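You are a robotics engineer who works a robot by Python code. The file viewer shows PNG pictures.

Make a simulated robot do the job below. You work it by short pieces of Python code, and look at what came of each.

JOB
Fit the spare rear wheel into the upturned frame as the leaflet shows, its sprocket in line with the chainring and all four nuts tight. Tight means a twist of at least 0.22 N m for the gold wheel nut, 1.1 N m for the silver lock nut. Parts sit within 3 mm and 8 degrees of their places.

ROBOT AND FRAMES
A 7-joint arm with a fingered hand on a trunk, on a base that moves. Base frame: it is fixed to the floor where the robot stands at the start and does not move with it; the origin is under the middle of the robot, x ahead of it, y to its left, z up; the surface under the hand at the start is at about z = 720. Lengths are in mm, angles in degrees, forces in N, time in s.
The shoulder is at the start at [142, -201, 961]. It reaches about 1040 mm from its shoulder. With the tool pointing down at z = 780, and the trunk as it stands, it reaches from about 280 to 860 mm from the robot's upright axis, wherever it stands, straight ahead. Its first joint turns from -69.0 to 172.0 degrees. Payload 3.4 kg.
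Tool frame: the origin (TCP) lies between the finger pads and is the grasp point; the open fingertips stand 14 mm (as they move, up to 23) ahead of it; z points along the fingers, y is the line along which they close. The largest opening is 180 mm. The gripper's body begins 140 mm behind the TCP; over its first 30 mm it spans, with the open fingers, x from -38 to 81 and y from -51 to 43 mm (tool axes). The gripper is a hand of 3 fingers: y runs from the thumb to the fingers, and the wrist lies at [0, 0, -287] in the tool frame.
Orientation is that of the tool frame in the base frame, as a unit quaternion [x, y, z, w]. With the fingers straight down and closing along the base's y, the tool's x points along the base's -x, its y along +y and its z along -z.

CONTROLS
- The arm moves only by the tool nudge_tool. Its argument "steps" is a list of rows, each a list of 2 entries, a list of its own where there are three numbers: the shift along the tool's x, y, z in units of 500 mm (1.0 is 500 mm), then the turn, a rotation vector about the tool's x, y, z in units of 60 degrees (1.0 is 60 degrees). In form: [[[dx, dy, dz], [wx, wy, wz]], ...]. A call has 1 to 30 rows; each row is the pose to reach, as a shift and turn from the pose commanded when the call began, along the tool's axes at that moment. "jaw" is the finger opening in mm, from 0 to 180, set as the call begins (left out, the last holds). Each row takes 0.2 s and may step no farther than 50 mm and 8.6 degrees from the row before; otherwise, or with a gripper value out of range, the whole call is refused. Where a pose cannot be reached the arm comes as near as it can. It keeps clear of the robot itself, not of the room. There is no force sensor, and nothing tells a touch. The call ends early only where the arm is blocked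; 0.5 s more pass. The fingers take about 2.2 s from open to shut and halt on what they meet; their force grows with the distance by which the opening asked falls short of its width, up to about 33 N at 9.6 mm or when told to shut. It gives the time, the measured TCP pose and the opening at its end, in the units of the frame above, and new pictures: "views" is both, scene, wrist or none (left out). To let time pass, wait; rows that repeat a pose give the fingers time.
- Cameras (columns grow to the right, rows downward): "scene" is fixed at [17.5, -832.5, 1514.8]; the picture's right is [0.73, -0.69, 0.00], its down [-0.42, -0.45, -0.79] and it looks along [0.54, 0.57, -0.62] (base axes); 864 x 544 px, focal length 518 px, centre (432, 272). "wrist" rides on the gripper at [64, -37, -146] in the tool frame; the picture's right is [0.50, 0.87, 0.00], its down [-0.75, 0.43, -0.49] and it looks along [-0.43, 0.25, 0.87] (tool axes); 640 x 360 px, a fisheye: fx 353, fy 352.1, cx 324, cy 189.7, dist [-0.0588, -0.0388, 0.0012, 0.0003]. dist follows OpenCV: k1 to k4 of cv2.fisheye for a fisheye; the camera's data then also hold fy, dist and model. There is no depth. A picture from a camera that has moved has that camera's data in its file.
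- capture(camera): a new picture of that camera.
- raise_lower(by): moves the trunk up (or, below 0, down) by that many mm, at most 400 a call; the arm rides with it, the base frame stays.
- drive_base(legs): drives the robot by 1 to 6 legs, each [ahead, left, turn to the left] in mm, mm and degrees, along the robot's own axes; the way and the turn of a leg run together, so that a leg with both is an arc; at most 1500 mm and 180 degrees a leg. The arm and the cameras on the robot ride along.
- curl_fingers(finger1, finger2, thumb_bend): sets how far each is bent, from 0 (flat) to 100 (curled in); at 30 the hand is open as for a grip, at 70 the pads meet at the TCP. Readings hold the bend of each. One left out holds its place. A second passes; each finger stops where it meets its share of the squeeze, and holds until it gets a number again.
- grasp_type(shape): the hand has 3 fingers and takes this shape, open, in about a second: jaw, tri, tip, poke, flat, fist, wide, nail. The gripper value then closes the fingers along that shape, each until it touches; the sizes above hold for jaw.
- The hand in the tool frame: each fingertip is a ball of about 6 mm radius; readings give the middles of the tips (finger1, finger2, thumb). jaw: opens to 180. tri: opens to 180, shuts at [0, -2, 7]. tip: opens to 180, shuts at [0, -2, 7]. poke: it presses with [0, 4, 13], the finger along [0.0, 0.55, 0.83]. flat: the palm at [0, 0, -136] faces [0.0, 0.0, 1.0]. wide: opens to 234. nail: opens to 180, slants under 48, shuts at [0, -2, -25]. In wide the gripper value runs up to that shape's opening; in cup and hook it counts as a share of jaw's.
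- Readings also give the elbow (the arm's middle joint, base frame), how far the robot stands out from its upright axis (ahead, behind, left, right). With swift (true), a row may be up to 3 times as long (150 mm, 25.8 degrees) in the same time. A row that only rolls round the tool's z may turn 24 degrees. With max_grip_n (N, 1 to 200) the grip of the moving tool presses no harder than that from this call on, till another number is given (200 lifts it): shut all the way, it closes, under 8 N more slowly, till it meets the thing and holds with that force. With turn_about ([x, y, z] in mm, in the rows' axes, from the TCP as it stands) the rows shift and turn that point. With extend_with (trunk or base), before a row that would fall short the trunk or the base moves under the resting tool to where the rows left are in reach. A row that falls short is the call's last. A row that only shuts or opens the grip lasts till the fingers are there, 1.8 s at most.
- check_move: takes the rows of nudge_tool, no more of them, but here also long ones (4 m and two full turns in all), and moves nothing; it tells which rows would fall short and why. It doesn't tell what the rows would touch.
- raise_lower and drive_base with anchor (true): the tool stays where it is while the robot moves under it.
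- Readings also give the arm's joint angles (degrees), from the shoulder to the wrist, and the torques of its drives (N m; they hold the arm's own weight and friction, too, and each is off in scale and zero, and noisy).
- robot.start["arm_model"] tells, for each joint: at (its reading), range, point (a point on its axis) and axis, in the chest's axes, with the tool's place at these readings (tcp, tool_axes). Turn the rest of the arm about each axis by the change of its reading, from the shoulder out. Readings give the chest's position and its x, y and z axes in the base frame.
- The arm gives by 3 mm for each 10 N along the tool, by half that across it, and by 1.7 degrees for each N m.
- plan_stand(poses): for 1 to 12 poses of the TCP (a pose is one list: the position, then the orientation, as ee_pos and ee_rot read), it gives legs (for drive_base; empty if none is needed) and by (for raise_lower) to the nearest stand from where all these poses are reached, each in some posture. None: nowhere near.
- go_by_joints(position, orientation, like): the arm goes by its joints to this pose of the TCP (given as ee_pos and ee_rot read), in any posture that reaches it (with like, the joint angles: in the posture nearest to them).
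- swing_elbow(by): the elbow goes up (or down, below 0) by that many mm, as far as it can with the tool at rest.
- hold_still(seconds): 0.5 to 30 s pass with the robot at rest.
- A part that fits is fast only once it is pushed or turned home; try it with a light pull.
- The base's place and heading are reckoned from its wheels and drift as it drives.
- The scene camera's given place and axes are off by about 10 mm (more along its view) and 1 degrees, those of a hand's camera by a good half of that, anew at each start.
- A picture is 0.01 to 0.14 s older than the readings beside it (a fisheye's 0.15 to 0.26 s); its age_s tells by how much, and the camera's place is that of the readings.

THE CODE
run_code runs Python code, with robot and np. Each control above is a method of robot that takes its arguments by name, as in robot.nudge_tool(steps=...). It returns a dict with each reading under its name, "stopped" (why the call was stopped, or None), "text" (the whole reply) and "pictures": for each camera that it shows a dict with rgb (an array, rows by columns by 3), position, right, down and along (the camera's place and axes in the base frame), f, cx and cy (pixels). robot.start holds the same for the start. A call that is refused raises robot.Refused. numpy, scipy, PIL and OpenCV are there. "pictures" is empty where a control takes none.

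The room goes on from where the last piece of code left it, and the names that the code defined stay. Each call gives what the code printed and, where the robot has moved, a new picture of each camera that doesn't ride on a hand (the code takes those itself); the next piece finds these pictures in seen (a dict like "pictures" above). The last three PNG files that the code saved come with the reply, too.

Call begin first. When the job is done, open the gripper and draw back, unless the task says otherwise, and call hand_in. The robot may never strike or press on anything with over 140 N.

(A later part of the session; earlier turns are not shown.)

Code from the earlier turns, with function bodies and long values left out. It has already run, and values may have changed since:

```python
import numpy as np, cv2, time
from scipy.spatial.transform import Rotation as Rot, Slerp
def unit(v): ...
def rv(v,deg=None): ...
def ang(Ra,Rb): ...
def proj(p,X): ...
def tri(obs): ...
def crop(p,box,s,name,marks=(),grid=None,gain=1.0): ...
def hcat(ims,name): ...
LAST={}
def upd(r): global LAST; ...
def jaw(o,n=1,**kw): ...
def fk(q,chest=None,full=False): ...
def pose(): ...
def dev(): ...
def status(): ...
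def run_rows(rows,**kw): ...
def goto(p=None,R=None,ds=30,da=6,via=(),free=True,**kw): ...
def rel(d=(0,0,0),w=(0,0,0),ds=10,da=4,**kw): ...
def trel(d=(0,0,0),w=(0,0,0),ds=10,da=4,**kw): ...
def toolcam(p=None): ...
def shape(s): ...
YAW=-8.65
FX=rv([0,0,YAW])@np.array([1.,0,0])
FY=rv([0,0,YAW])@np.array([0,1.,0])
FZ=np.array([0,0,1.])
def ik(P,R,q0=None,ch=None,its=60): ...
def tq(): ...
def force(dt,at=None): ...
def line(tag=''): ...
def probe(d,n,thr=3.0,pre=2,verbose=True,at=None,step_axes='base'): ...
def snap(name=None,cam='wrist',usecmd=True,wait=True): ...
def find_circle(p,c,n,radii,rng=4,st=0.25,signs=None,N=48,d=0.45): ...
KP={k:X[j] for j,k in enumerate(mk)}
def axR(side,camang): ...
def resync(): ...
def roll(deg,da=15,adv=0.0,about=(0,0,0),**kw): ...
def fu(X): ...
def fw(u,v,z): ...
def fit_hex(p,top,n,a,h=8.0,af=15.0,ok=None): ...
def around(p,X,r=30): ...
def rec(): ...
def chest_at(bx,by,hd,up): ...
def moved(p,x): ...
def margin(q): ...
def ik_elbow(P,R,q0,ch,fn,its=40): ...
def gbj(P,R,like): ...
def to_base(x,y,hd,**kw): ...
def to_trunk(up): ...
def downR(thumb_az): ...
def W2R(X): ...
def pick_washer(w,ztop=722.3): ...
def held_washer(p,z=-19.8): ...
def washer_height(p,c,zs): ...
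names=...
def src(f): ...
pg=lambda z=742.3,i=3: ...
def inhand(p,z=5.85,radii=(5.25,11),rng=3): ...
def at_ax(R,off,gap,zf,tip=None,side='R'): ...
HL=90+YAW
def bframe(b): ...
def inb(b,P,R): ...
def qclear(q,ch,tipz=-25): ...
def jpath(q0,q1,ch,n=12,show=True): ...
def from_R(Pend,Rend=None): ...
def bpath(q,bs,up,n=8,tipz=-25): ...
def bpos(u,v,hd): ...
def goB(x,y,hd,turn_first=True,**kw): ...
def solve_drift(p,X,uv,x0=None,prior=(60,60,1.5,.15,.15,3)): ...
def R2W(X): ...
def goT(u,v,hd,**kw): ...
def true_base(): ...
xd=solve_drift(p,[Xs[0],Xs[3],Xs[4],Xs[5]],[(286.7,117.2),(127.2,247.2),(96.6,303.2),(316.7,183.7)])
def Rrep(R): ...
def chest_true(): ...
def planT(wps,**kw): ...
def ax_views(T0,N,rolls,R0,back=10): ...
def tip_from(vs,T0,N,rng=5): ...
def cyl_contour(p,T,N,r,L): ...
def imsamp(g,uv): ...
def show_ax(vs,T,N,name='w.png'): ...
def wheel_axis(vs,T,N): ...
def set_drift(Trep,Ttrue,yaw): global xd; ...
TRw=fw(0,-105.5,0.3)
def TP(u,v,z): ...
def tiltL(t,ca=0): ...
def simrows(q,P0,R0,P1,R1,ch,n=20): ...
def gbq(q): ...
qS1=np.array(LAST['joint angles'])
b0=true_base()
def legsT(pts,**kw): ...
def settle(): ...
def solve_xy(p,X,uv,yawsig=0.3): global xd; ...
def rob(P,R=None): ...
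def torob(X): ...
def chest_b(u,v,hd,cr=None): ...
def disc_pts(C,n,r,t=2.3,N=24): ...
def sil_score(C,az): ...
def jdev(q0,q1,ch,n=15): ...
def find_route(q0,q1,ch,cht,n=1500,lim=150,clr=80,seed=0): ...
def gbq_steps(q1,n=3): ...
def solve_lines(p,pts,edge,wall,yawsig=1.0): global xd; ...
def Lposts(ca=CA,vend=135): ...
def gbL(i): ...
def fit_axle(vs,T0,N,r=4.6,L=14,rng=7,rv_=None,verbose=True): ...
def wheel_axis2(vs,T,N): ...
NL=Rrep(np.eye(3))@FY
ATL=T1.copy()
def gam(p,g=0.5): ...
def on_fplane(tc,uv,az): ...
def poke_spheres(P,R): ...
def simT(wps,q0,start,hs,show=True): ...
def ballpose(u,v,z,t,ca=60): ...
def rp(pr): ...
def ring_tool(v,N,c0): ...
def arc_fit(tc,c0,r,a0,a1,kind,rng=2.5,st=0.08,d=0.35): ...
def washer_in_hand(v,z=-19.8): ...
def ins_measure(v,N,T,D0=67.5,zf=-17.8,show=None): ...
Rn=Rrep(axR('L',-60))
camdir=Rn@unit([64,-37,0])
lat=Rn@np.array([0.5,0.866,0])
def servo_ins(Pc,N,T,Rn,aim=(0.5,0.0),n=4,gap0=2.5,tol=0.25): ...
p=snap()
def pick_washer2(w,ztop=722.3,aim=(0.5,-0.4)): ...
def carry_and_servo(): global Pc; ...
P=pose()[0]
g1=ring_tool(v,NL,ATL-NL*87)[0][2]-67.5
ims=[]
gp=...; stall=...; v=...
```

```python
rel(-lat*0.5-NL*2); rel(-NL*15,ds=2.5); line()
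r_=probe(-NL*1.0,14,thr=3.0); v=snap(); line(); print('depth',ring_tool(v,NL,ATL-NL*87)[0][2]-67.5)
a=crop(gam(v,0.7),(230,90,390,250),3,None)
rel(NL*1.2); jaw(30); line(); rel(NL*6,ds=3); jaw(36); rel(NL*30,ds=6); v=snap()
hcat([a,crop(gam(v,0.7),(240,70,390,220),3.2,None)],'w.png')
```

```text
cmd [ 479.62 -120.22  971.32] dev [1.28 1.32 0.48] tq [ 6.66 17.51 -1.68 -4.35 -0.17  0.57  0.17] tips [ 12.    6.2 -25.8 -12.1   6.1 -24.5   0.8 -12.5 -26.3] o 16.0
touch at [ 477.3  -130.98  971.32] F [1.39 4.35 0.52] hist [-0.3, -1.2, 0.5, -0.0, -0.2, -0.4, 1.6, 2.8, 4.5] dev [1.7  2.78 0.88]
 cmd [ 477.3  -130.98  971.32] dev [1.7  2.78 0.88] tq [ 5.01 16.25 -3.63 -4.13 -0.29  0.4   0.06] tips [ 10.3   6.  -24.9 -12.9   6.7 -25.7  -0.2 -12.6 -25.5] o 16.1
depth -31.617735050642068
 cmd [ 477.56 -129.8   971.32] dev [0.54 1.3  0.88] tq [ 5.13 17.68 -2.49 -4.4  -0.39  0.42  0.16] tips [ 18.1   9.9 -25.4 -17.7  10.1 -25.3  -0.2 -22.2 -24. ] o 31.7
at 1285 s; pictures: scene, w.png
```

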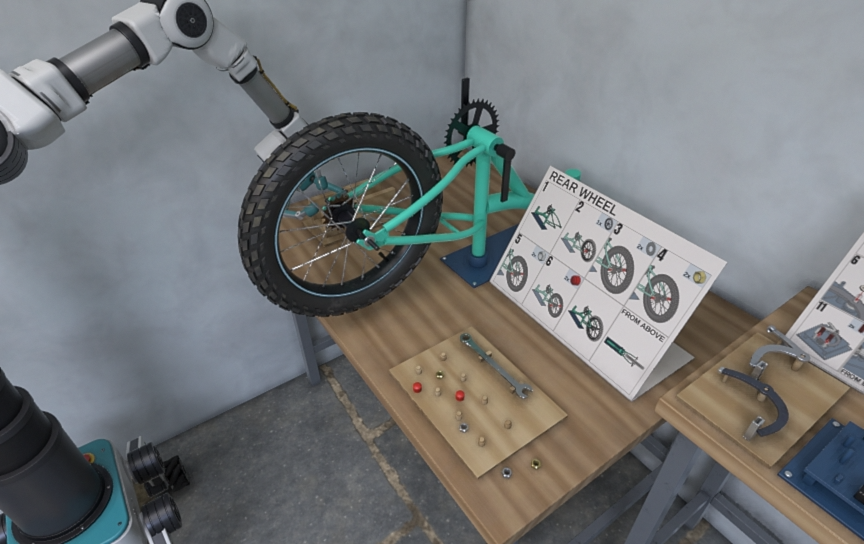

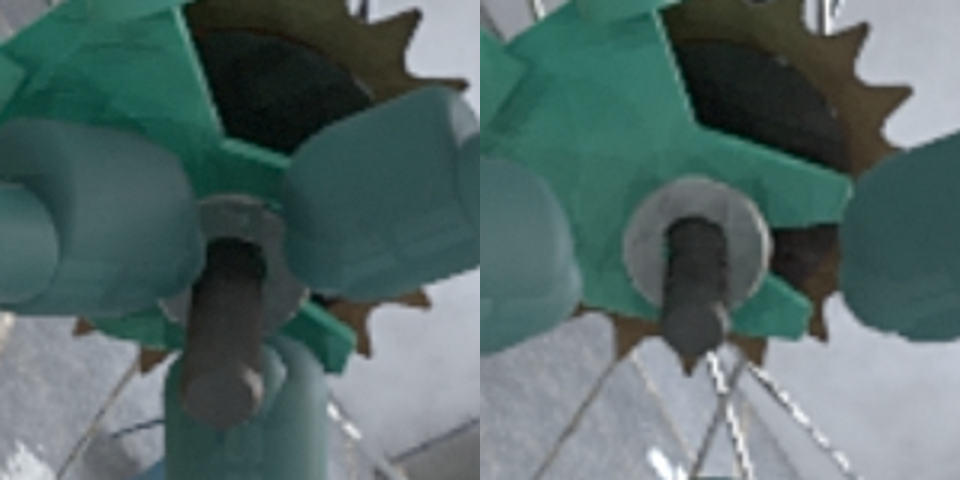

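```python
vs=[v]; roll(80); vs.append(snap()); roll(-160); vs.append(snap()); roll(80)
obs=[(q_,*proj(q_,find_circle(q_,ATL-NL*28.5,NL,[11],rng=3)[0])) for q_ in vs]; w_=tri(obs); T1=fit_axle(vs,ATL,NL,rng=3); print(w_,(T1-w_[0])@NL)
UPL=250
for bv in (-330,-400):
    ch=chest_at(*bpos(-700,bv,HL),UPL); print('base v',bv)
    qR,e=ik_elbow(fw(0,-125,0),axR('R',-60),np.array([30,117,45,79,74,100,0.]),ch,lambda x:fu(x)[1]+420); print(' axle',np.round(qR),round(e,1),np.round(fu(fk(qR,ch,True)[2][3])),qclear(qR,ch,7))
    for k in ('goldA','goldB','silvA','silvB','capA','capB','ring'):
        X=KP[k]*[1,1,0]+[0,0,740]; q_,e=ik_elbow(X,tiltL(90,-60),qS1,ch,lambda x:fu(x)[1]-(fu(X)[1]+bv+45)/2+70); print(' ',k,np.round(q_),round(e,1),np.round(fu(fk(q_,ch,True)[2][3])),min(qclear(q_,ch,7).items(),key=lambda kv:kv[1][0] if kv[0]!='fing' else 999))
```

```text
axle tip [489.23 -81.34 969.21] moved [ 0.22 -3.02 -0.8 ] score 7.6
(array([ 483.57, -107.71,  968.87]), [1.0, 0.5, 1.2]) 26.974547912313888
base v -330
 axle [-18.  19.  91.  83. -68.  87. -78.] 0.0 [-340. -421. -110.] {'palm': (145, 'wheel'), 'cam': (166, 'wheel'), 'fing': (51, 'wheel'), 'upper': (239, 'table'), 'elbow': (222, 'table'), 'fore': (134, 'table'), 'wrist': (151, 'table')}
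  goldA [  23.  118. -100.   90.  -17.   28.  -19.] 0.0 [-143. -334.  357.] ('wrist', (58, 'wheel'))
  goldB [  54.  125. -142.   78.   -5.   35.  -53.] 0.0 [-173. -455.  332.] ('palm', (145, 'table'))
  silvA [  35.  124. -122.   98.   -7.   21.  -41.] 0.2 [-166. -395.  377.] ('palm', (145, 'table'))
  silvB [  47.  128. -138.   92.   -1.   26.  -56.] 0.3 [-182. -448.  364.] ('palm', (145, 'table'))
  capA [  30.  120. -113.   91.  -12.   27.  -30.] 0.0 [-150. -365.  360.] ('wrist', (116, 'wheel'))
  capB [  21.  121. -100.  101.  -20.   21.  -16.] 0.1 [-153. -335.  379.] ('wrist', (60, 'wheel'))
  ring [ 24. 107. -96.  64. -19.  44. -18.] 0.0 [-120. -312.  290.] ('wrist', (29, 'frame'))
base v -400
 axle [ -6.  20.  91.  85. -79.  88. -74.] 0.0 [-333. -420. -129.] {'palm': (145, 'wheel'), 'cam': (166, 'wheel'), 'fing': (51, 'wheel'), 'upper': (224, 'table'), 'elbow': (211, 'table'), 'fore': (119, 'table'), 'wrist': (151, 'table')}
  goldA [ 13. 115. -86.  87. -23.  31.  -8.] 0.0 [-136. -369.  348.] ('wrist', (58, 'wheel'))
  goldB [  46.  122. -132.   83.   -7.   32.  -45.] 0.3 [-161. -490.  343.] ('palm', (145, 'table'))
  silvA [  27.  122. -110.   98.  -14.   22.  -28.] 0.0 [-156. -430.  376.] ('palm', (145, 'table'))
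  silvB [  39.  125. -128.   96.   -4.   23.  -47.] 0.0 [-169. -481.  372.] ('palm', (145, 'table'))
  capA [ 22. 117. -99.  89. -18.  28. -19.] 0.0 [-142. -400.  356.] ('wrist', (115, 'wheel'))
  capB [ 12. 118. -85.  97. -27.  24.  -3.] 0.0 [-145. -370.  370.] ('wrist', (66, 'wheel'))
  ring [  8. 103. -75.  58. -23.  48. -10.] 0.0 [-116. -348.  273.] ('wrist', (31, 'frame'))
at 1292 s; pictures: scene
```

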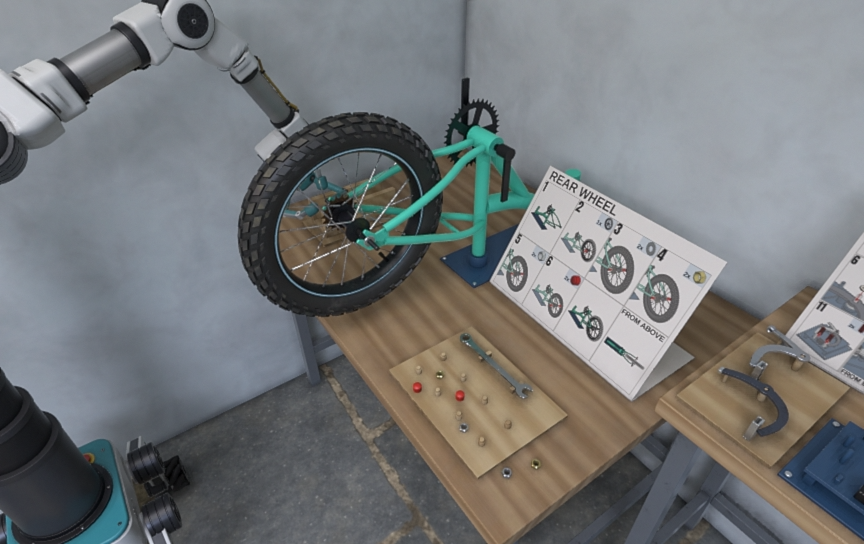

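```python
def settle():
    """after a drive: a real small move first, then take the measured pose as the command"""
    upd(robot.hold_still(seconds=0.5)); resync(); P,R=pose()
    run_rows([(P+[0,0,6],R),(P+[0,0,12],R),(P+[0,0,12],R)]); upd(robot.hold_still(seconds=0.6)); LAST['settled']=True; d=dev()[0]; resync(); print('settle dev',d)
rel(NL*20,ds=8)
for i in (3,2,1): gbL(i)
rel(NL*15+[0,0,10]); shape('jaw'); jaw(28); gbL(0); rel([0,0,30],ds=15)
qS2=np.array(LAST['joint angles']); b0=true_base(); print(b0)
legsT([(-1085,b0[1]),(-1085,-390),(-720,-390)]); settle(); print(status())
p=snap(); crop(p,(0,0,640,360),1.5,'w.png',marks=[proj(p,W2R(KP[k])) for k in ('capA','capB','goldA','silvAtop','goldBtop','silvBtop','ring')],grid=40)
```

```text
Traceback (most recent call last):
  File "code222", line 7, in <module>
    for i in (3,2,1): gbL(i)
                      ~~~^^^
  File "code194", line 3, in gbL
    q_,P_,R_=LP[i]; gbj(P_,R_,q_)
                    ~~~^^^^^^^^^^
  File "code99", line 3, in gbj
    r=upd(robot.go_by_joints(position=[float(x) for x in P],orientation=[float(x) for x in qR(R)],like=[float(x) for x in like])); CMD[0],CMD[1]=np.array(P,float),R.copy()
                                                                                           ~~^^^
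TypeError: 'numpy.ndarray' object is not callable
at 1293 s; pictures: scene
```

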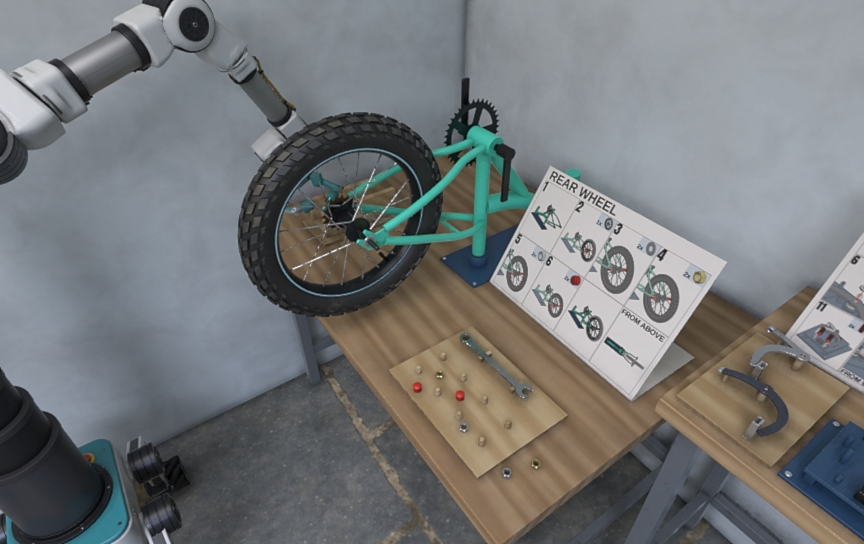

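```python
def qR(R): return Rot.from_matrix(R).as_quat()
print([k for k in names if not callable(globals()[k])])
for i in (3,2,1): gbL(i)
rel(NL*15+[0,0,10]); shape('jaw'); jaw(28); gbL(0); rel([0,0,30],ds=15)
qS2=np.array(LAST['joint angles']); b0=true_base(); print(b0)
legsT([(-1085,b0[1]),(-1085,-390),(-720,-390)]); settle(); print(status())
p=snap(); crop(p,(0,0,640,360),1.5,'w.png',marks=[proj(p,W2R(KP[k])) for k in ('capA','capB','goldA','silvAtop','goldBtop','silvBtop','ring')],grid=40)
```

```text
[]
t 1293.8 pos [492.7 -63.9 969.3] z [-0.21 -0.98  0.  ] y [-0.85  0.18  0.5 ] dev [ 0.3  -0.6  -0.31] [-0.23 -0.07  0.03] open 36.3 q [-34.2, 116.6, -45.5, 78.8, -75.3, 101.9, 30.7] elbow [392.4, 166.5, 1288.3]
t 1295.4 pos [487.3 -15.5 925.2] z [-0.17 -0.8  -0.57] y [-0.91 -0.1   0.41] dev [0.08 0.65 0.19] [-0.14  0.06  0.14] open 36.3 q [-16.8, 130.6, -63.2, 91.8, -55.9, 70.9, 24.3] elbow [345.5, 162.4, 1395.0]
t 1296.8 pos [489.8  24.  866.2] z [-0.09 -0.4  -0.91] y [-0.94 -0.26  0.21] dev [-0.95 -0.    1.19] [-0.1   0.24 -0.08] open 36.3 q [-11.3, 137.0, -81.1, 103.6, -24.4, 37.3, -3.0] elbow [315.8, 147.1, 1437.1]
t 1303.5 pos [506.4  48.2 800.2] z [ 0.  0. -1.] y [-0.95 -0.31 -0.  ] dev [ 0.18 -0.09  0.19] [ 0.25 -0.04 -0.02] open 27.4 q [-7.8, 131.4, -92.1, 115.0, 41.4, 21.4, -70.4] elbow [331.2, 113.8, 1412.8]
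[-701.   169.4   81.6]
base [-322.1, -419.0, 77.7] None
true base [-726.  -397.7   81.1]
settle dev [ 0.51 -0.87 -0.67]
t 1315.2 pos [ 364.9 -505.9  840.4] z [ 0. -0. -1.] y [-0.95 -0.3   0.  ] dev [-0.1  -0.95  0.53] [-0.02  0.    0.08] open 27.4 q [-11.4, 136.8, -92.7, 116.2, 41.7, 27.1, -70.0] elbow [174.1, -413.0, 1437.2]
None
at 1315 s; pictures: scene, w.png
```

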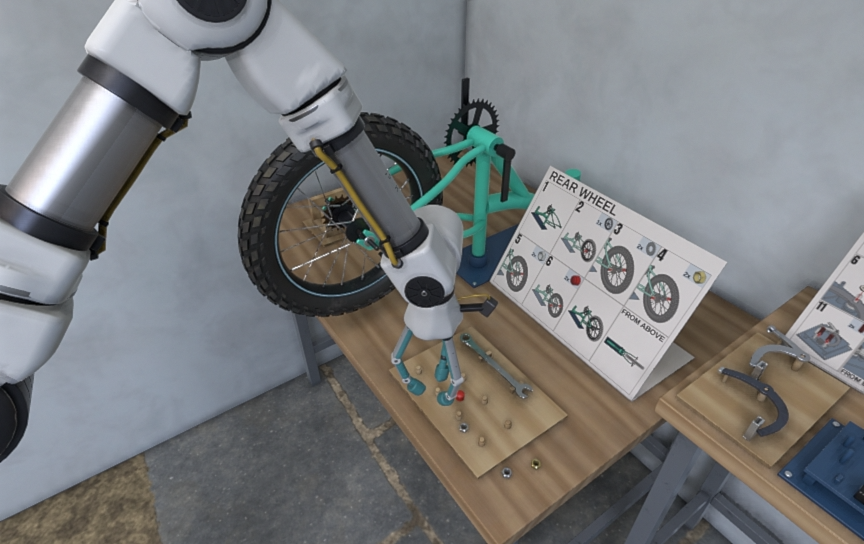

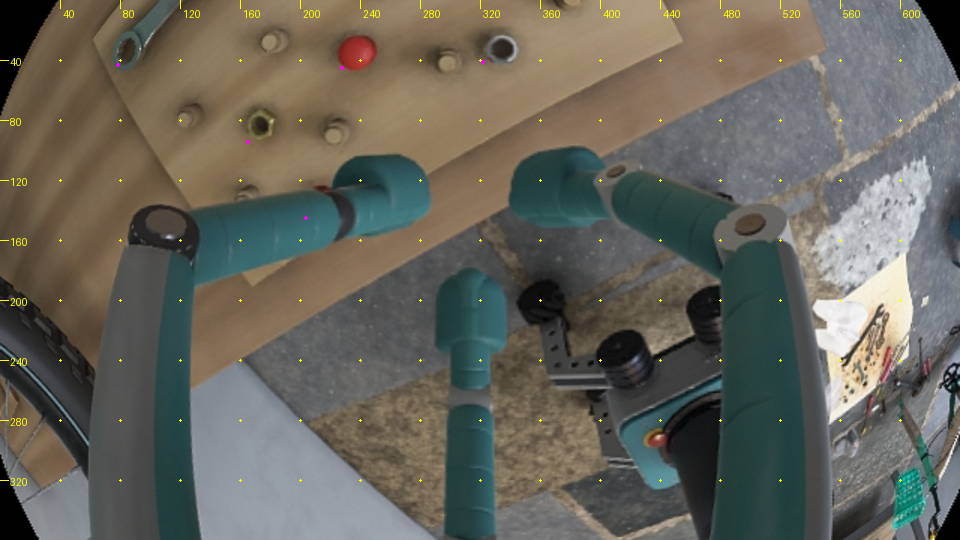

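```python
solve_xy(p,[KP['ring'],KP['goldA'],KP['silvAtop'],KP['bc1'],KP['bc3'],KP['bc2']],[(85,32.5),(173.7,83.5),(334.3,32.7),(454.5,28),(168.3,190.3),(63,27)],yawsig=1.0)
print(true_base()); pR0=moved(p,xd)
G=W2R(KP['goldA']); R_=pose()[1]
planT([(G*[1,1,0]+[0,0,790],R_),(G*[1,1,0]+[0,0,741],R_)])
goto(G*[1,1,0]+[0,0,790],ds=20); goto(G*[1,1,0]+[0,0,768],ds=8); p=snap(); print(status())
Gt,s_=find_circle(p,G*[1,1,0]+[0,0,735],FZ,[4.6],rng=5); print(Gt,s_)
th=fit_hex(p,Gt,FZ,pose()[1]@[0,-1,0]); print(th)
crop(p,(230,70,400,220),5,'w.png',marks=[proj(p,Gt)],gain=1.3)
```

```text
drift [-1.28 66.72  0.55 -0.04 -0.    3.76] res [0.3 1.2 0.5 0.3 0.4 2.4]
[-725.  -389.    81.4]
ikerr 0.0 q [-31. 122. -70.  93.  40.  29. -55.] {'palm': (92, 'wheel'), 'cam': (152, 'table'), 'fing': (40, 'table'), 'upper': (231, 'wheel'), 'elbow': (192, 'wheel'), 'fore': (102, 'wheel'), 'wrist': (71, 'wheel')}
t 1318.9 pos [ 450.6 -435.2  768.8] z [-0.  0. -1.] y [-0.96 -0.3   0.  ] dev [-0.83  0.96  0.8 ] [ 0.1   0.06 -0.17] open 27.4 q [-28.0, 125.6, -74.4, 96.3, 39.8, 31.0, -55.5] elbow [227.8, -379.0, 1353.9]
None
[ 452.84 -437.34  735.  ] 6.607201525982091
(np.float64(16.0), np.float64(0.299062347412109), array([[329.6 , 123.19],
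       [325.65, 137.72],
       [310.37, 141.87],
       [298.65, 131.74],
       [299.26, 127.91],
       [302.7 , 113.59],
       [317.9 , 109.31],
       [329.3 , 119.59]], dtype=float32))
at 1319 s; pictures: scene, w.png
```

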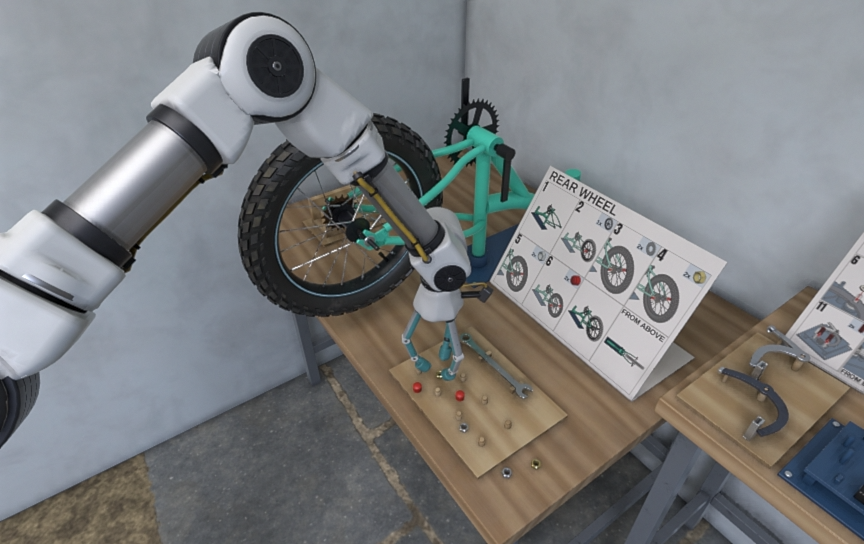

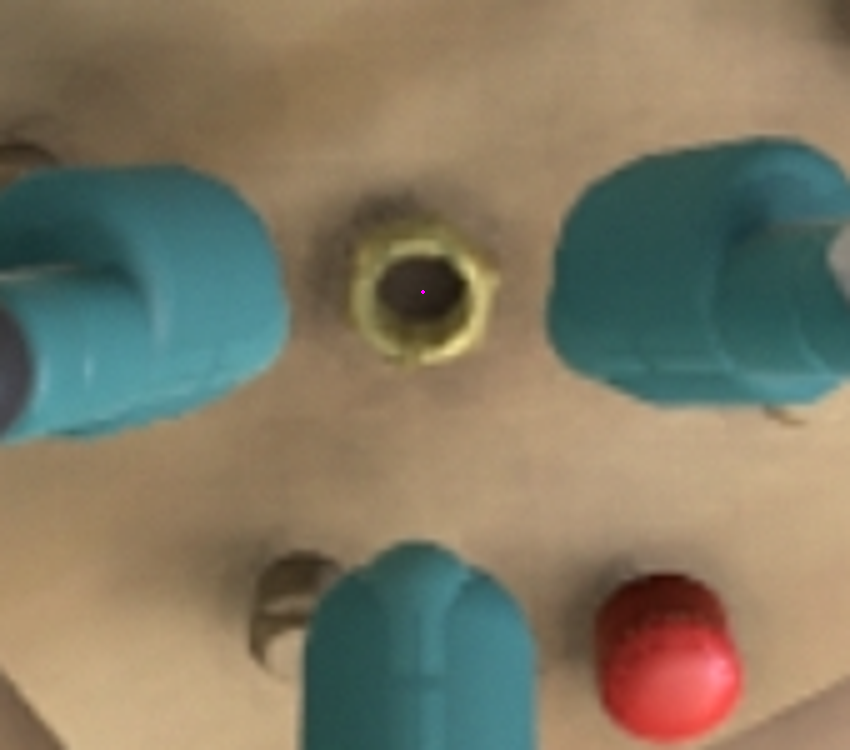

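```python
def nut_top(p,g,z,rng=5): return find_circle(p,np.array([g[0],g[1],z]),FZ,[5.3,7.2],rng=rng,signs=[-1,1])
def approach_nut(g,ztop,zsurf):
    p=snap(); Gt,s_=nut_top(p,g,ztop); th,sc_,poly=fit_hex(p,Gt,FZ,pose()[1]@[0,-1,0]); print('nut',Gt,round(s_,1),'th',th,round(sc_,2))
    a=crop(p,around(p,Gt,28),6,None,marks=[proj(p,Gt)]+list(poly),gain=1.3)
    Rg=rv([0,0,th])@pose()[1]
    goto([Gt[0],Gt[1],zsurf+26],Rg,ds=6,free=False); p=snap()
    Gt,s_=nut_top(p,Gt,ztop,3); th,sc_,poly=fit_hex(p,Gt,FZ,pose()[1]@[0,-1,0]); print('nut',Gt,round(s_,1),'th',th,round(sc_,2))
    d=(Gt-p['P'])*[1,1,0]; rel(d+[0,0,-6],ds=3)
    probe([0,0,-0.8],12,thr=2.0); rel([0,0,0.8]); p=snap()
    c,s_=find_circle(toolcam(p),np.array([0,0,6.2]),[0,0,1],[5.3,7.2],rng=3,signs=[-1,1]); print('in tool',c,s_); line()
    b=crop(p,(262,105,362,205),4,None,gain=1.3); hcat([a,b],'w.png'); return c
c=approach_nut(Gt,735,727)
```

```text
nut [ 452.05 -436.56  735.  ] 5.4 th 20.0 0.82
nut [ 452.62 -435.97  735.  ] 7.6 th -3.0 0.47
touch at [ 452.27 -436.57  740.6 ] F [-0.26 -0.72  2.48] hist [0.5, -0.9, 0.5, 0.0, -0.2, 2.5] dev [ 1.03 -0.53  1.9 ]
in tool [0.57 0.65 6.2 ] 6.7559568417387705
 cmd [ 452.27 -436.57  741.4 ] dev [-0.97  0.37  1.  ] tq [ 5.19 19.22 -1.49 -5.02  0.7  -0.16  0.01] tips [ 17.7   9.7   6.5 -17.7  10.8   6.6  -0.3 -21.1   6.1] o 28.6
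at 1327 s; pictures: scene, w.png
```

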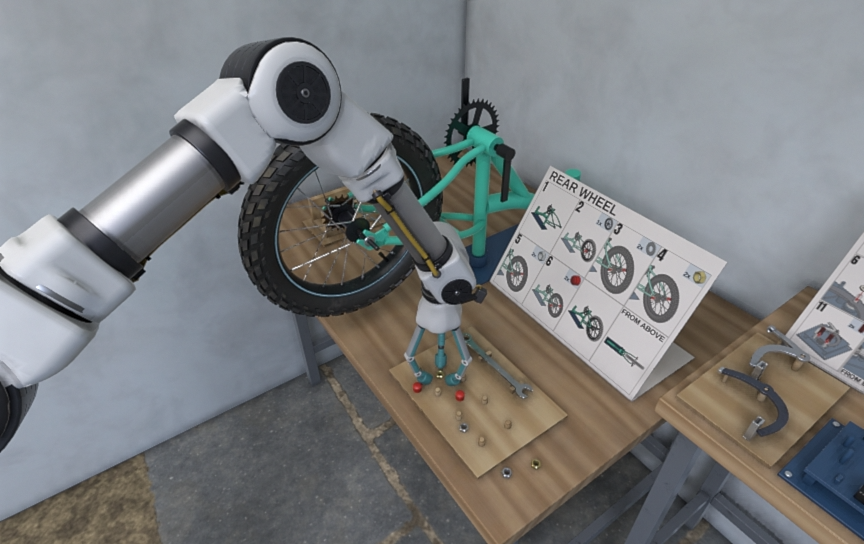

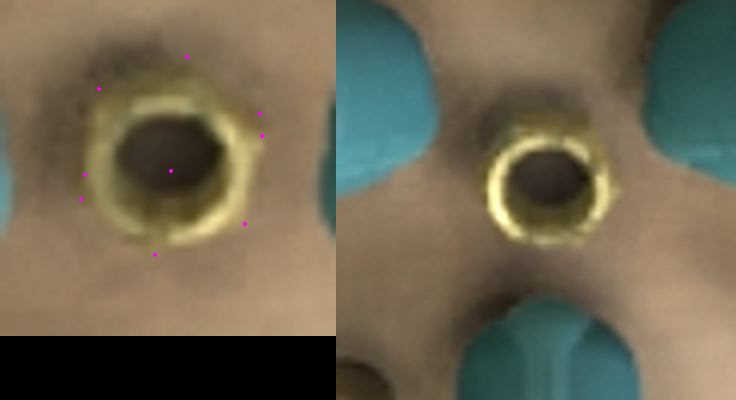

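```python
trel([0.4,0.5,0]); jaw(0,1,max_grip_n=6); line(); a=crop(snap(),(272,115,352,195),6,None,gain=1.5)
rel([0,0,22],ds=6); upd(robot.hold_still(seconds=2)); line(); p=snap(); b=crop(p,(272,115,352,195),6,None,gain=1.5)
print(find_circle(toolcam(p),np.array([0,0,6.2]),[0,0,1],[5.3,7.2],rng=3,signs=[-1,1]))
hcat([a,b],'w.png')
```

```text
cmd [ 452.12 -437.19  741.4 ] dev [0.28 0.49 0.5 ] tq [ 4.56 18.85 -1.45 -5.29  0.69 -0.17  0.07] tips [ 10.3   6.1   6.7 -10.3   7.    7.    0.1  -9.8   6.9] o 12.5
 cmd [ 452.12 -437.19  763.4 ] dev [-0.22 -0.41  0.6 ] tq [ 5.17 19.5  -2.33 -5.55  0.7  -0.09  0.12] tips [ 10.3   6.1   6.7 -10.3   7.    7.    0.1  -9.8   6.9] o 12.4
(array([-0.97,  2.  ,  6.2 ]), np.float64(5.30976655159767))
at 1333 s; pictures: scene, w.png
```

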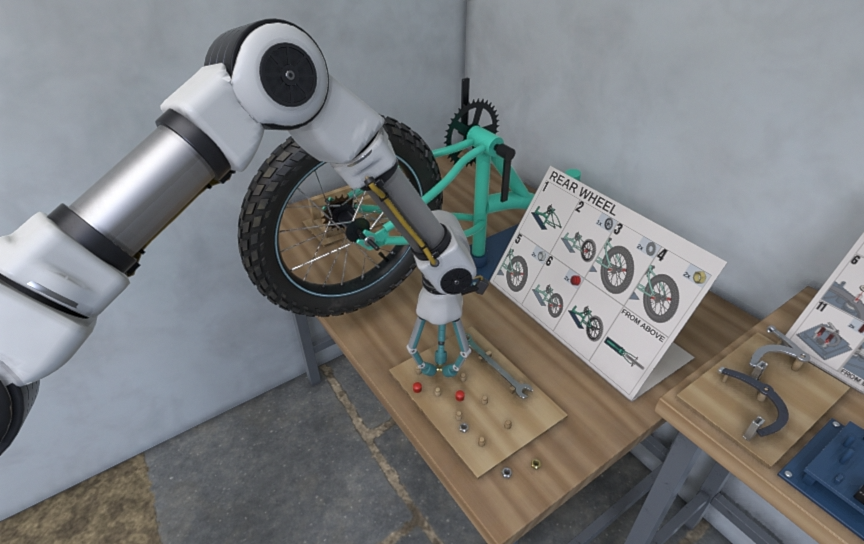

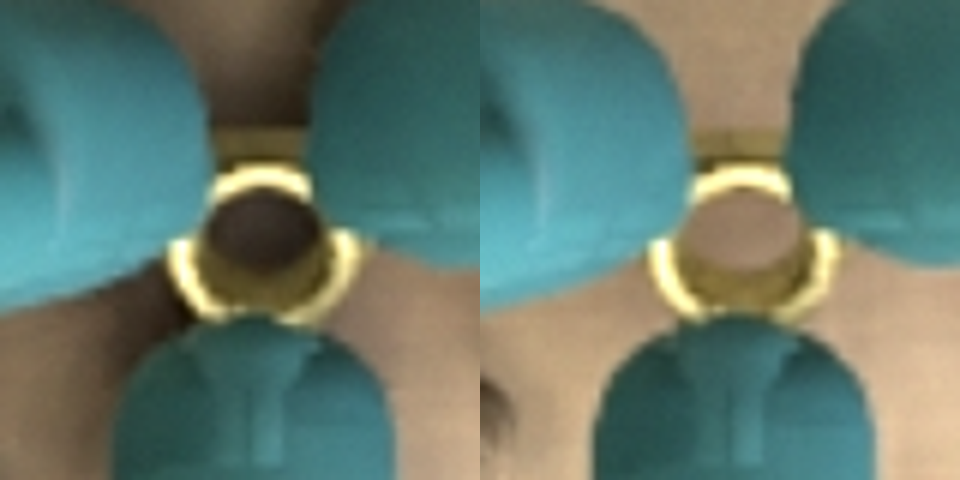

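```python
def tiltRR(t,ca): return rv(-FX*t)@axR('R',ca)
print(tiltRR(90,0)[:,2]); cht=chest_true(); Rt=rv(xd[3:])@pose()[1]; qn=np.array(LAST['joint angles']); print(qn)
ca0=min(range(-180,180,5),key=lambda c:ang(Rt,tiltRR(90,c))); print('ca now',ca0)
def Rposts(ca,vend=-135,j7=None):
    cht=chest_true(); out=[]; q0=np.array([5,130,-95,105,25,25,-40.]); 
    if j7 is not None: q0[6]=j7
    for (u,v,z),t,ev in (((10,-270,810),90,-350),((5,-235,875),62,-370),((0,-185,935),32,-390),((0,vend,969.6),0,-400)):
        q0,e=ik_elbow(fw(u,v,z-969.6),tiltRR(t,ca),q0,cht,lambda x:fu(x)[1]-ev); out.append((q0.copy(),TP(u,v,z),Rrep(tiltRR(t,ca))))
    return out
RP=Rposts(ca0); prev=qn
for q_,P_,R_ in RP: print(np.round(q_),np.round(jdev(prev,q_,cht)),jpath(prev,q_,cht,show=False)); prev=q_
for d in (-60,120,240):
    q_=RP[3][0]; R0_=tiltRR(0,ca0); 
    for k in range(1,13): q_,e=ik(fw(0,-110,0),R0_@rv([0,0,d*k/12]),q_,cht)
    print(d,np.round(q_),round(e,1),qclear(q_,cht,7))
```

```text
[ 0.  0. -1.]
[-23.4 124.  -75.9  95.1  33.9  29.8 -71.6]
ca now -100
[  5. 126. -88.  96.  -4.  30. -46.] [9. 0.] {'palm': (96, 'wheel'), 'cam': (157, 'frame'), 'fing': (66, 'table'), 'upper': (259, 'wheel'), 'elbow': (221, 'wheel'), 'fore': (118, 'wheel'), 'wrist': (87, 'frame')}
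[   8.  133.  -99.  109.   53.   40. -103.] [22.  0.] {'palm': (116, 'wheel'), 'cam': (171, 'wheel'), 'fing': (96, 'wheel'), 'upper': (354, 'wheel'), 'elbow': (320, 'wheel'), 'fore': (157, 'wheel'), 'wrist': (120, 'wheel')}
[  13.  128. -107.  109.   72.   67. -121.] [12.  0.] {'palm': (171, 'wheel'), 'cam': (203, 'wheel'), 'fing': (79, 'wheel'), 'upper': (384, 'wheel'), 'elbow': (354, 'wheel'), 'fore': (257, 'wheel'), 'wrist': (243, 'wheel')}
[  23.  114. -111.  102.   82.   93. -130.] [5. 0.] {'palm': (155, 'wheel'), 'cam': (175, 'wheel'), 'fing': (65, 'wheel'), 'upper': (349, 'wheel'), 'elbow': (308, 'wheel'), 'fore': (198, 'table'), 'wrist': (187, 'table')}
-60 [  91.  134. -130.   99.   41.   52. -169.] 0.0 {'palm': (130, 'wheel'), 'cam': (152, 'wheel'), 'fing': (37, 'frame'), 'upper': (423, 'table'), 'elbow': (396, 'table'), 'fore': (198, 'table'), 'wrist': (172, 'table')}
120 [  19.  113. -106.  103.   84.   91.  -11.] 0.1 {'palm': (130, 'wheel'), 'cam': (152, 'wheel'), 'fing': (41, 'frame'), 'upper': (341, 'wheel'), 'elbow': (300, 'wheel'), 'fore': (198, 'table'), 'wrist': (187, 'table')}
240 [  16.  113. -104.  103.   85.   92.  109.] 0.2 {'palm': (130, 'wheel'), 'cam': (152, 'wheel'), 'fing': (41, 'frame'), 'upper': (334, 'wheel'), 'elbow': (292, 'wheel'), 'fore': (198, 'table'), 'wrist': (187, 'table')}
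at 1333 s; pictures: none, as the robot has not moved
```

```python
def gbP(PP,i):
    q_,P_,R_=PP[i]; gbj(P_,R_,q_)
    d=np.abs(np.array(LAST['joint angles'])-q_).max()
    if d>25: raise Exception('posture off %s'%d)
rel([0,0,25],ds=12)
for i in range(4): gbP(RP,i)
NR=-(Rrep(np.eye(3))@FY); T0=W2R(TRw); line()
rel(NR*14,ds=7); vs=[snap()]
for d in (100,110): roll(d,da=15); vs.append(snap()); line()
T1=fit_axle(vs,T0,NR,rng=8); n2,yw=wheel_axis2(vs,T1,NR); show_ax(vs,T1,NR)
crop(vs[0],(230,70,400,220),4,'w0.png',marks=[proj(vs[0],T1)],gain=1.4)
```

```text
t 1336.1 pos [ 419.5 -458.8  808.1] z [-0. -0. -1.] y [-0.79 -0.61  0.01] dev [ 0.26 -1.29 -1.12] [-0.3   0.25  0.2 ] open 12.4 q [6.1, 126.7, -88.9, 96.5, -5.7, 30.2, -44.5] elbow [200.2, -494.9, 1392.4]
t 1338.1 pos [ 422.4 -422.5  875.2] z [ 0.1   0.46 -0.88] y [-0.77 -0.53 -0.36] dev [ 0.52 -0.2   0.95] [-0.07  0.13  0.2 ] open 12.9 q [11.5, 133.2, -100.7, 109.4, 50.0, 38.4, -101.4] elbow [166.9, -518.1, 1429.1]
t 1340.4 pos [ 427.4 -372.9  935.3] z [ 0.18  0.83 -0.53] y [-0.71 -0.26 -0.65] dev [-0.34 -0.47  1.02] [ 0.13 -0.02 -0.01] open 13.0 q [15.7, 129.0, -107.8, 110.0, 70.5, 65.5, -121.2] elbow [183.1, -537.1, 1399.4]
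t 1341.8 pos [ 437.4 -324.1  968.7] z [ 0.21  0.98 -0.  ] y [-0.63  0.14 -0.76] dev [-1.08 -0.48 -0.21] [0.01 0.26 0.13] open 12.9 q [22.8, 114.1, -111.9, 103.2, 81.6, 93.1, -130.8] elbow [223.3, -546.6, 1308.1]
 cmd [ 438.48 -323.62  968.91] dev [-1.08 -0.48 -0.21] tq [-1.47 20.28  0.03 -3.94  0.49  0.8   0.  ] tips [  9.3   6.2   7.2 -11.7   6.5   7.    0.1  -9.8   6.9] o 12.9
 cmd [ 435.47 -337.3   968.9 ] dev [0.03 0.3  0.4 ] tq [-1.67 20.87 -0.49 -3.93  0.44  0.72  0.01] tips [ 11.2   6.5   6.4 -11.7   6.5   7.    0.1  -9.8   6.9] o 13.0
 cmd [ 435.47 -337.3   968.9 ] dev [ 0.53  0.6  -0.4 ] tq [-1.72 21.16 -0.79 -4.17  0.51  0.8   0.03] tips [ 11.2   6.5   6.4 -11.7   6.5   7.    0.1  -9.8   6.9] o 13.0
axle tip [ 445.83 -292.99  969.63] moved [0.73 1.96 0.4 ] score 8.1
axis yaw -12.16 pitch -0.04 dist 83.9 res 0.94
at 1348 s; pictures: scene, w.png, w0.png
```

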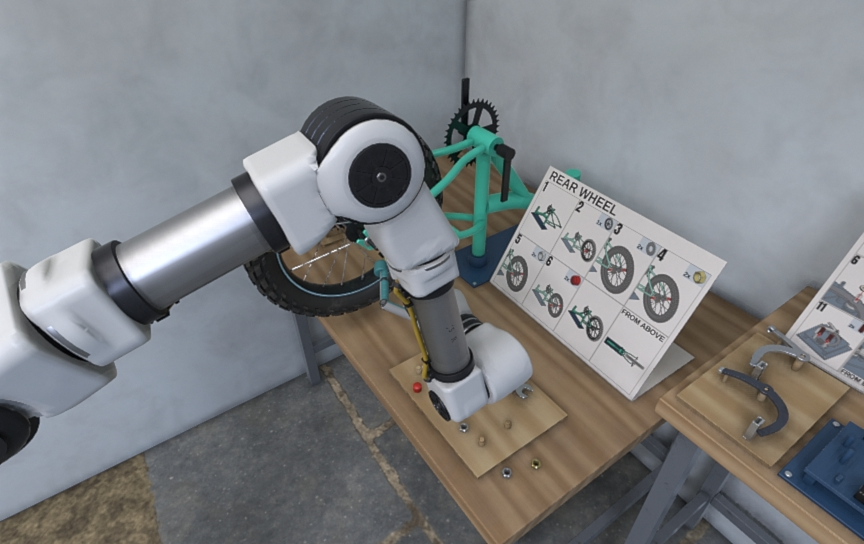

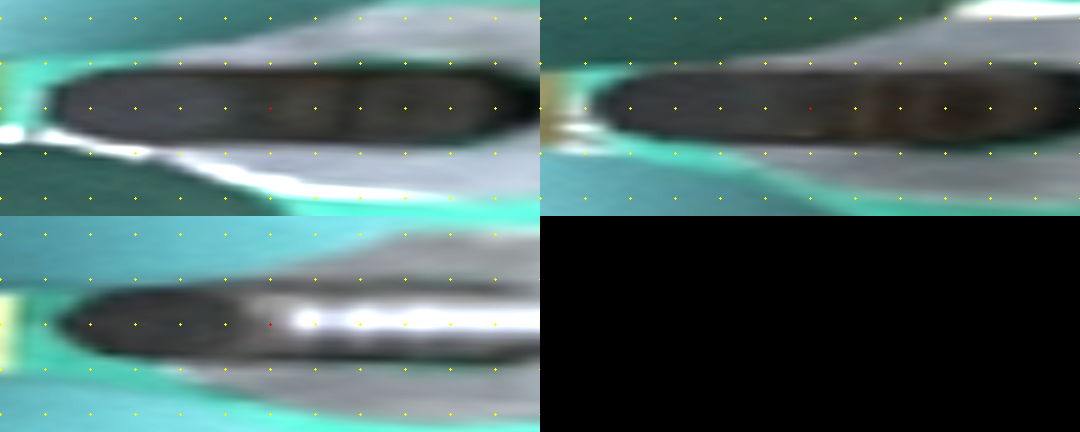

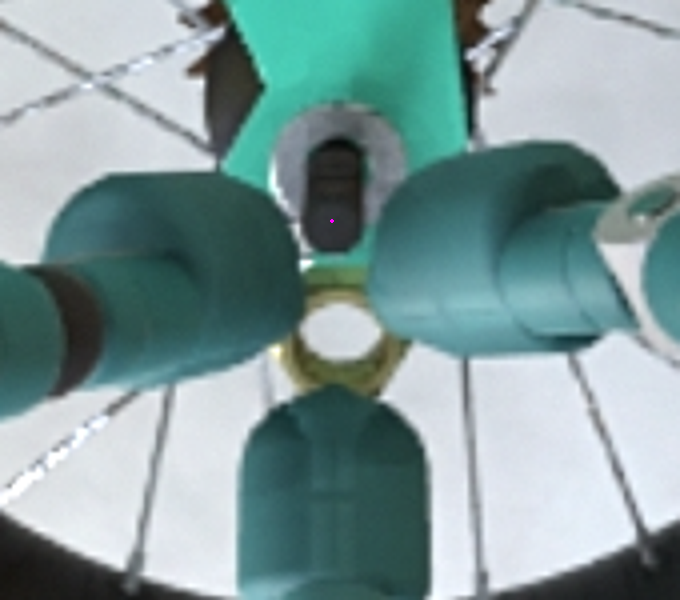

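```python
ATR=T1+NR*1.0; set_drift(ATR,TRw,YAW-yw); NR=-(Rrep(np.eye(3))@FY)
roll(-210,da=20); Rn=Rrep(axR('R',-100)); 
NO=np.array([-0.2,1.4])
def adv_to(P,Rn,N,lead=7):
    run_rows([(pose()[0]*0.5+(P+N*lead)*0.5,Rn),(P+N*lead,Rn)]+[(P+N*k*lead,Rn) for k in (.7,.42,.18,0)])
Pc=at_ax(Rn,NO,0,14.0,tip=ATR); goto(Pc+NR*14,Rn,ds=6); adv_to(Pc+NR*4.5,Rn,NR); v=snap(); line(); print(status())
print(ring_tool(v,NR,ATR-NR*85), v['R'].T@(ATR-v['P']))
crop(gam(v,0.7),(290,125,340,180),14,'w.png',grid=5,marks=[proj(v,ATR)])
```

```text
xd [-1.29 65.76  0.27  0.    0.    3.51]
 cmd [ 442.75 -312.27  970.58] dev [ 0.45  1.17 -1.18] tq [-2.11 21.25  0.71 -3.59  0.37  0.71  0.01] tips [ 10.1   5.1   7.5 -11.7   6.5   7.   -0.1 -10.4   6.8] o 12.7
t 1355.0 pos [ 443.2 -311.1  969.4] z [ 0.21  0.98 -0.  ] y [-0.63  0.14 -0.76] dev [ 0.45  1.17 -1.18] [ 0.07  0.42 -0.11] open 12.7 q [23.2, 114.2, -110.2, 103.0, 81.9, 91.1, -130.3] elbow [227.5, -549.8, 1310.3]
None
(array([ -1.7 ,   1.98, 102.56]), 2130, np.float64(0.9896042282898065)) [-1.11  1.44 17.59]
at 1355 s; pictures: scene, w.png
```

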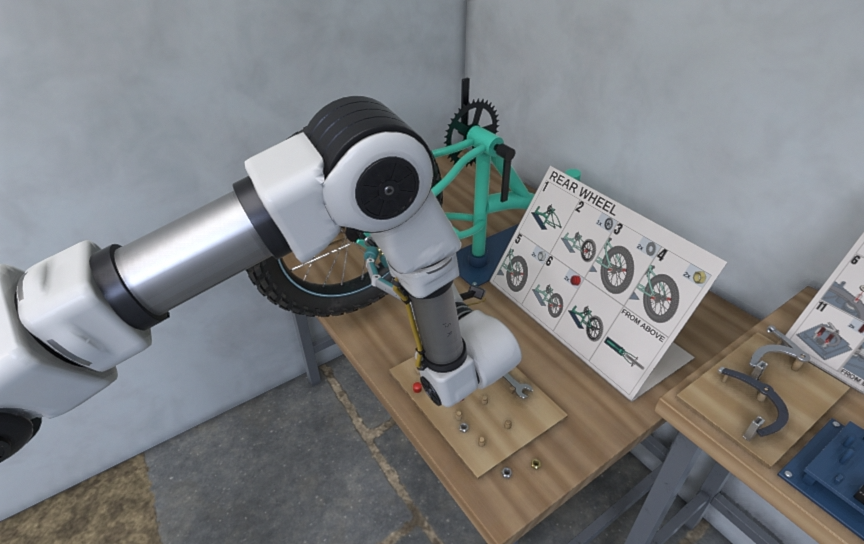

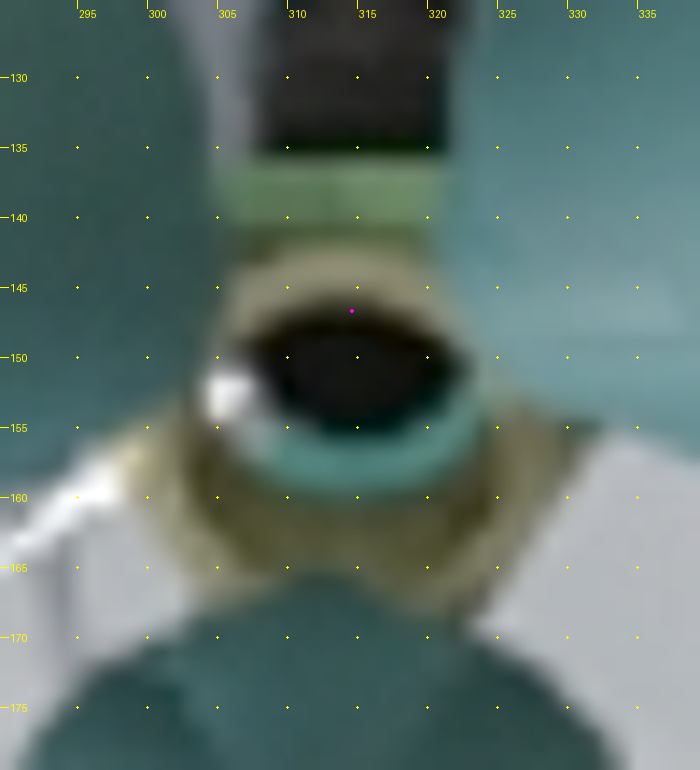

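```python
def depth(v,N,T,d=85): return ring_tool(v,N,T-N*d)[0][2]
def feel_in(N,T,n,step=1.0,fmax=4.0,box=(290,125,340,180)):
    ims=[]; t0=tq(); out=[]
    for i in range(n):
        rel(-N*step); v=snap(); D=depth(v,N,T); f=force(tq()-t0)@N; out.append((round(D,2),round(f,1))); ims.append(crop(gam(v,0.7),box,5,None))
        if f>fmax or LAST['opening']<9: break
        if len(out)>=3 and out[-3][0]-out[-1][0]<0.5*step: break
    print(out); hcat(ims[-5:],'w.png'); line(); return out
o=feel_in(NR,ATR,9)
```

```text
[(np.float64(101.72), np.float64(0.9)), (np.float64(100.04), np.float64(0.7)), (np.float64(100.08), np.float64(0.3)), (np.float64(98.49), np.float64(1.3)), (np.float64(97.48), np.float64(2.0)), (np.float64(97.23), np.float64(0.3)), (np.float64(95.69), np.float64(1.4)), (np.float64(94.6), np.float64(2.5)), (np.float64(92.86), np.float64(1.7))]
 cmd [ 444.65 -303.47  970.58] dev [ 1.05  2.17 -1.28] tq [-1.78 20.49  1.18 -3.94  0.36  0.67  0.04] tips [ 10.7   5.    7.2 -11.2   5.4   5.9   0.3 -11.8   5.8] o 13.2
at 1364 s; pictures: scene, w.png
```

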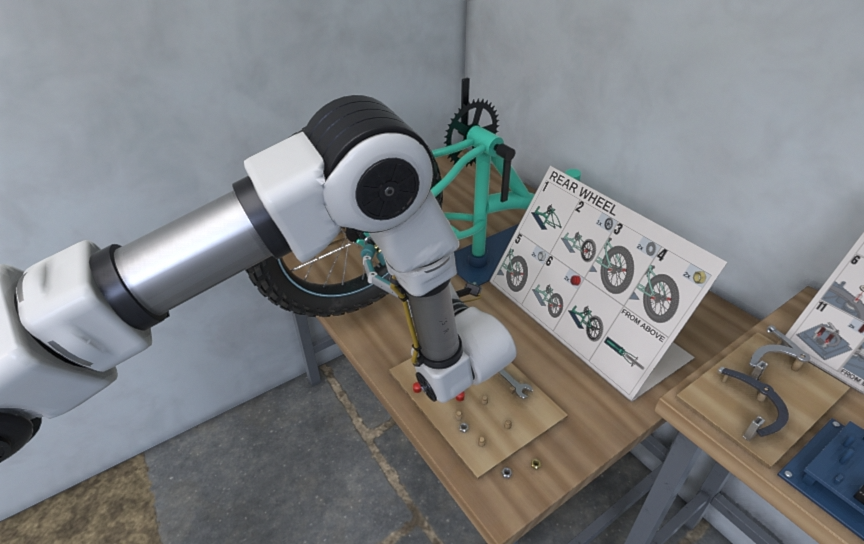

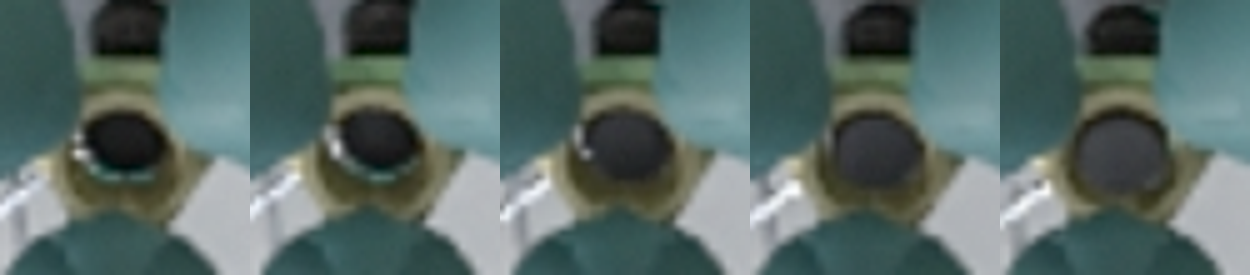

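```python
o=feel_in(NR,ATR,14,step=1.3,fmax=3.5,box=(285,120,345,195))
```

```text
[(np.float64(92.61), np.float64(-1.4)), (np.float64(90.92), np.float64(0.2)), (np.float64(89.24), np.float64(-0.1)), (np.float64(88.23), np.float64(0.1)), (np.float64(87.15), np.float64(0.9)), (np.float64(85.56), np.float64(-0.2)), (np.float64(84.42), np.float64(-0.3)), (np.float64(83.07), np.float64(0.3)), (np.float64(82.08), np.float64(0.5)), (np.float64(81.05), np.float64(0.6)), (np.float64(80.08), np.float64(0.5)), (np.float64(78.4), np.float64(0.3)), (np.float64(77.27), np.float64(1.4)), (np.float64(75.19), np.float64(-1.7))]
 cmd [ 448.48 -285.68  970.58] dev [0.22 1.58 0.32] tq [-1.6  22.19  0.98 -4.27  0.52  1.09  0.01] tips [ 11.1   6.7   7.1 -11.1   6.1   6.5  -0.2 -10.1   6.7] o 12.0
at 1379 s; pictures: scene, w.png
```

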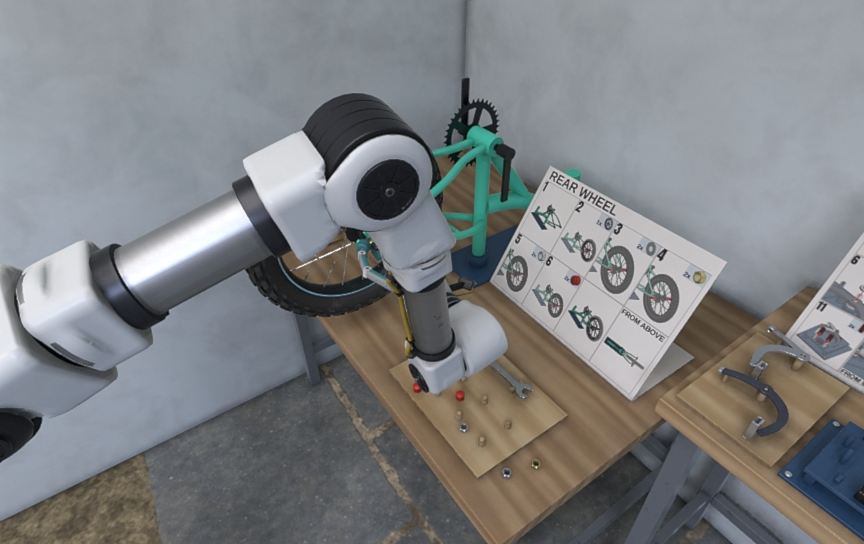

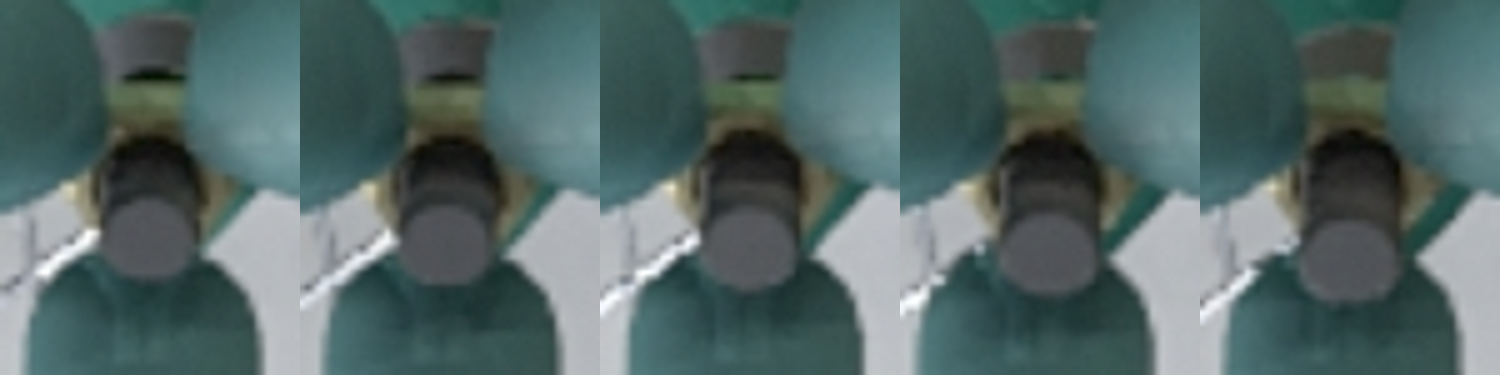

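```python
o=feel_in(NR,ATR,10,step=1.0,fmax=3.5,box=(280,115,350,205))
```

```text
[(np.float64(74.89), np.float64(2.5)), (np.float64(74.75), np.float64(3.5)), (np.float64(74.66), np.float64(2.9))]
 cmd [ 449.11 -282.75  970.58] dev [-0.61 -0.75  0.22] tq [-0.88 21.46  1.92 -3.9   0.23  0.99  0.02] tips [ 10.5   5.4   7.7 -11.1   6.1   6.5   0.2 -11.6   7.6] o 12.3
at 1382 s; pictures: scene, w.png
```

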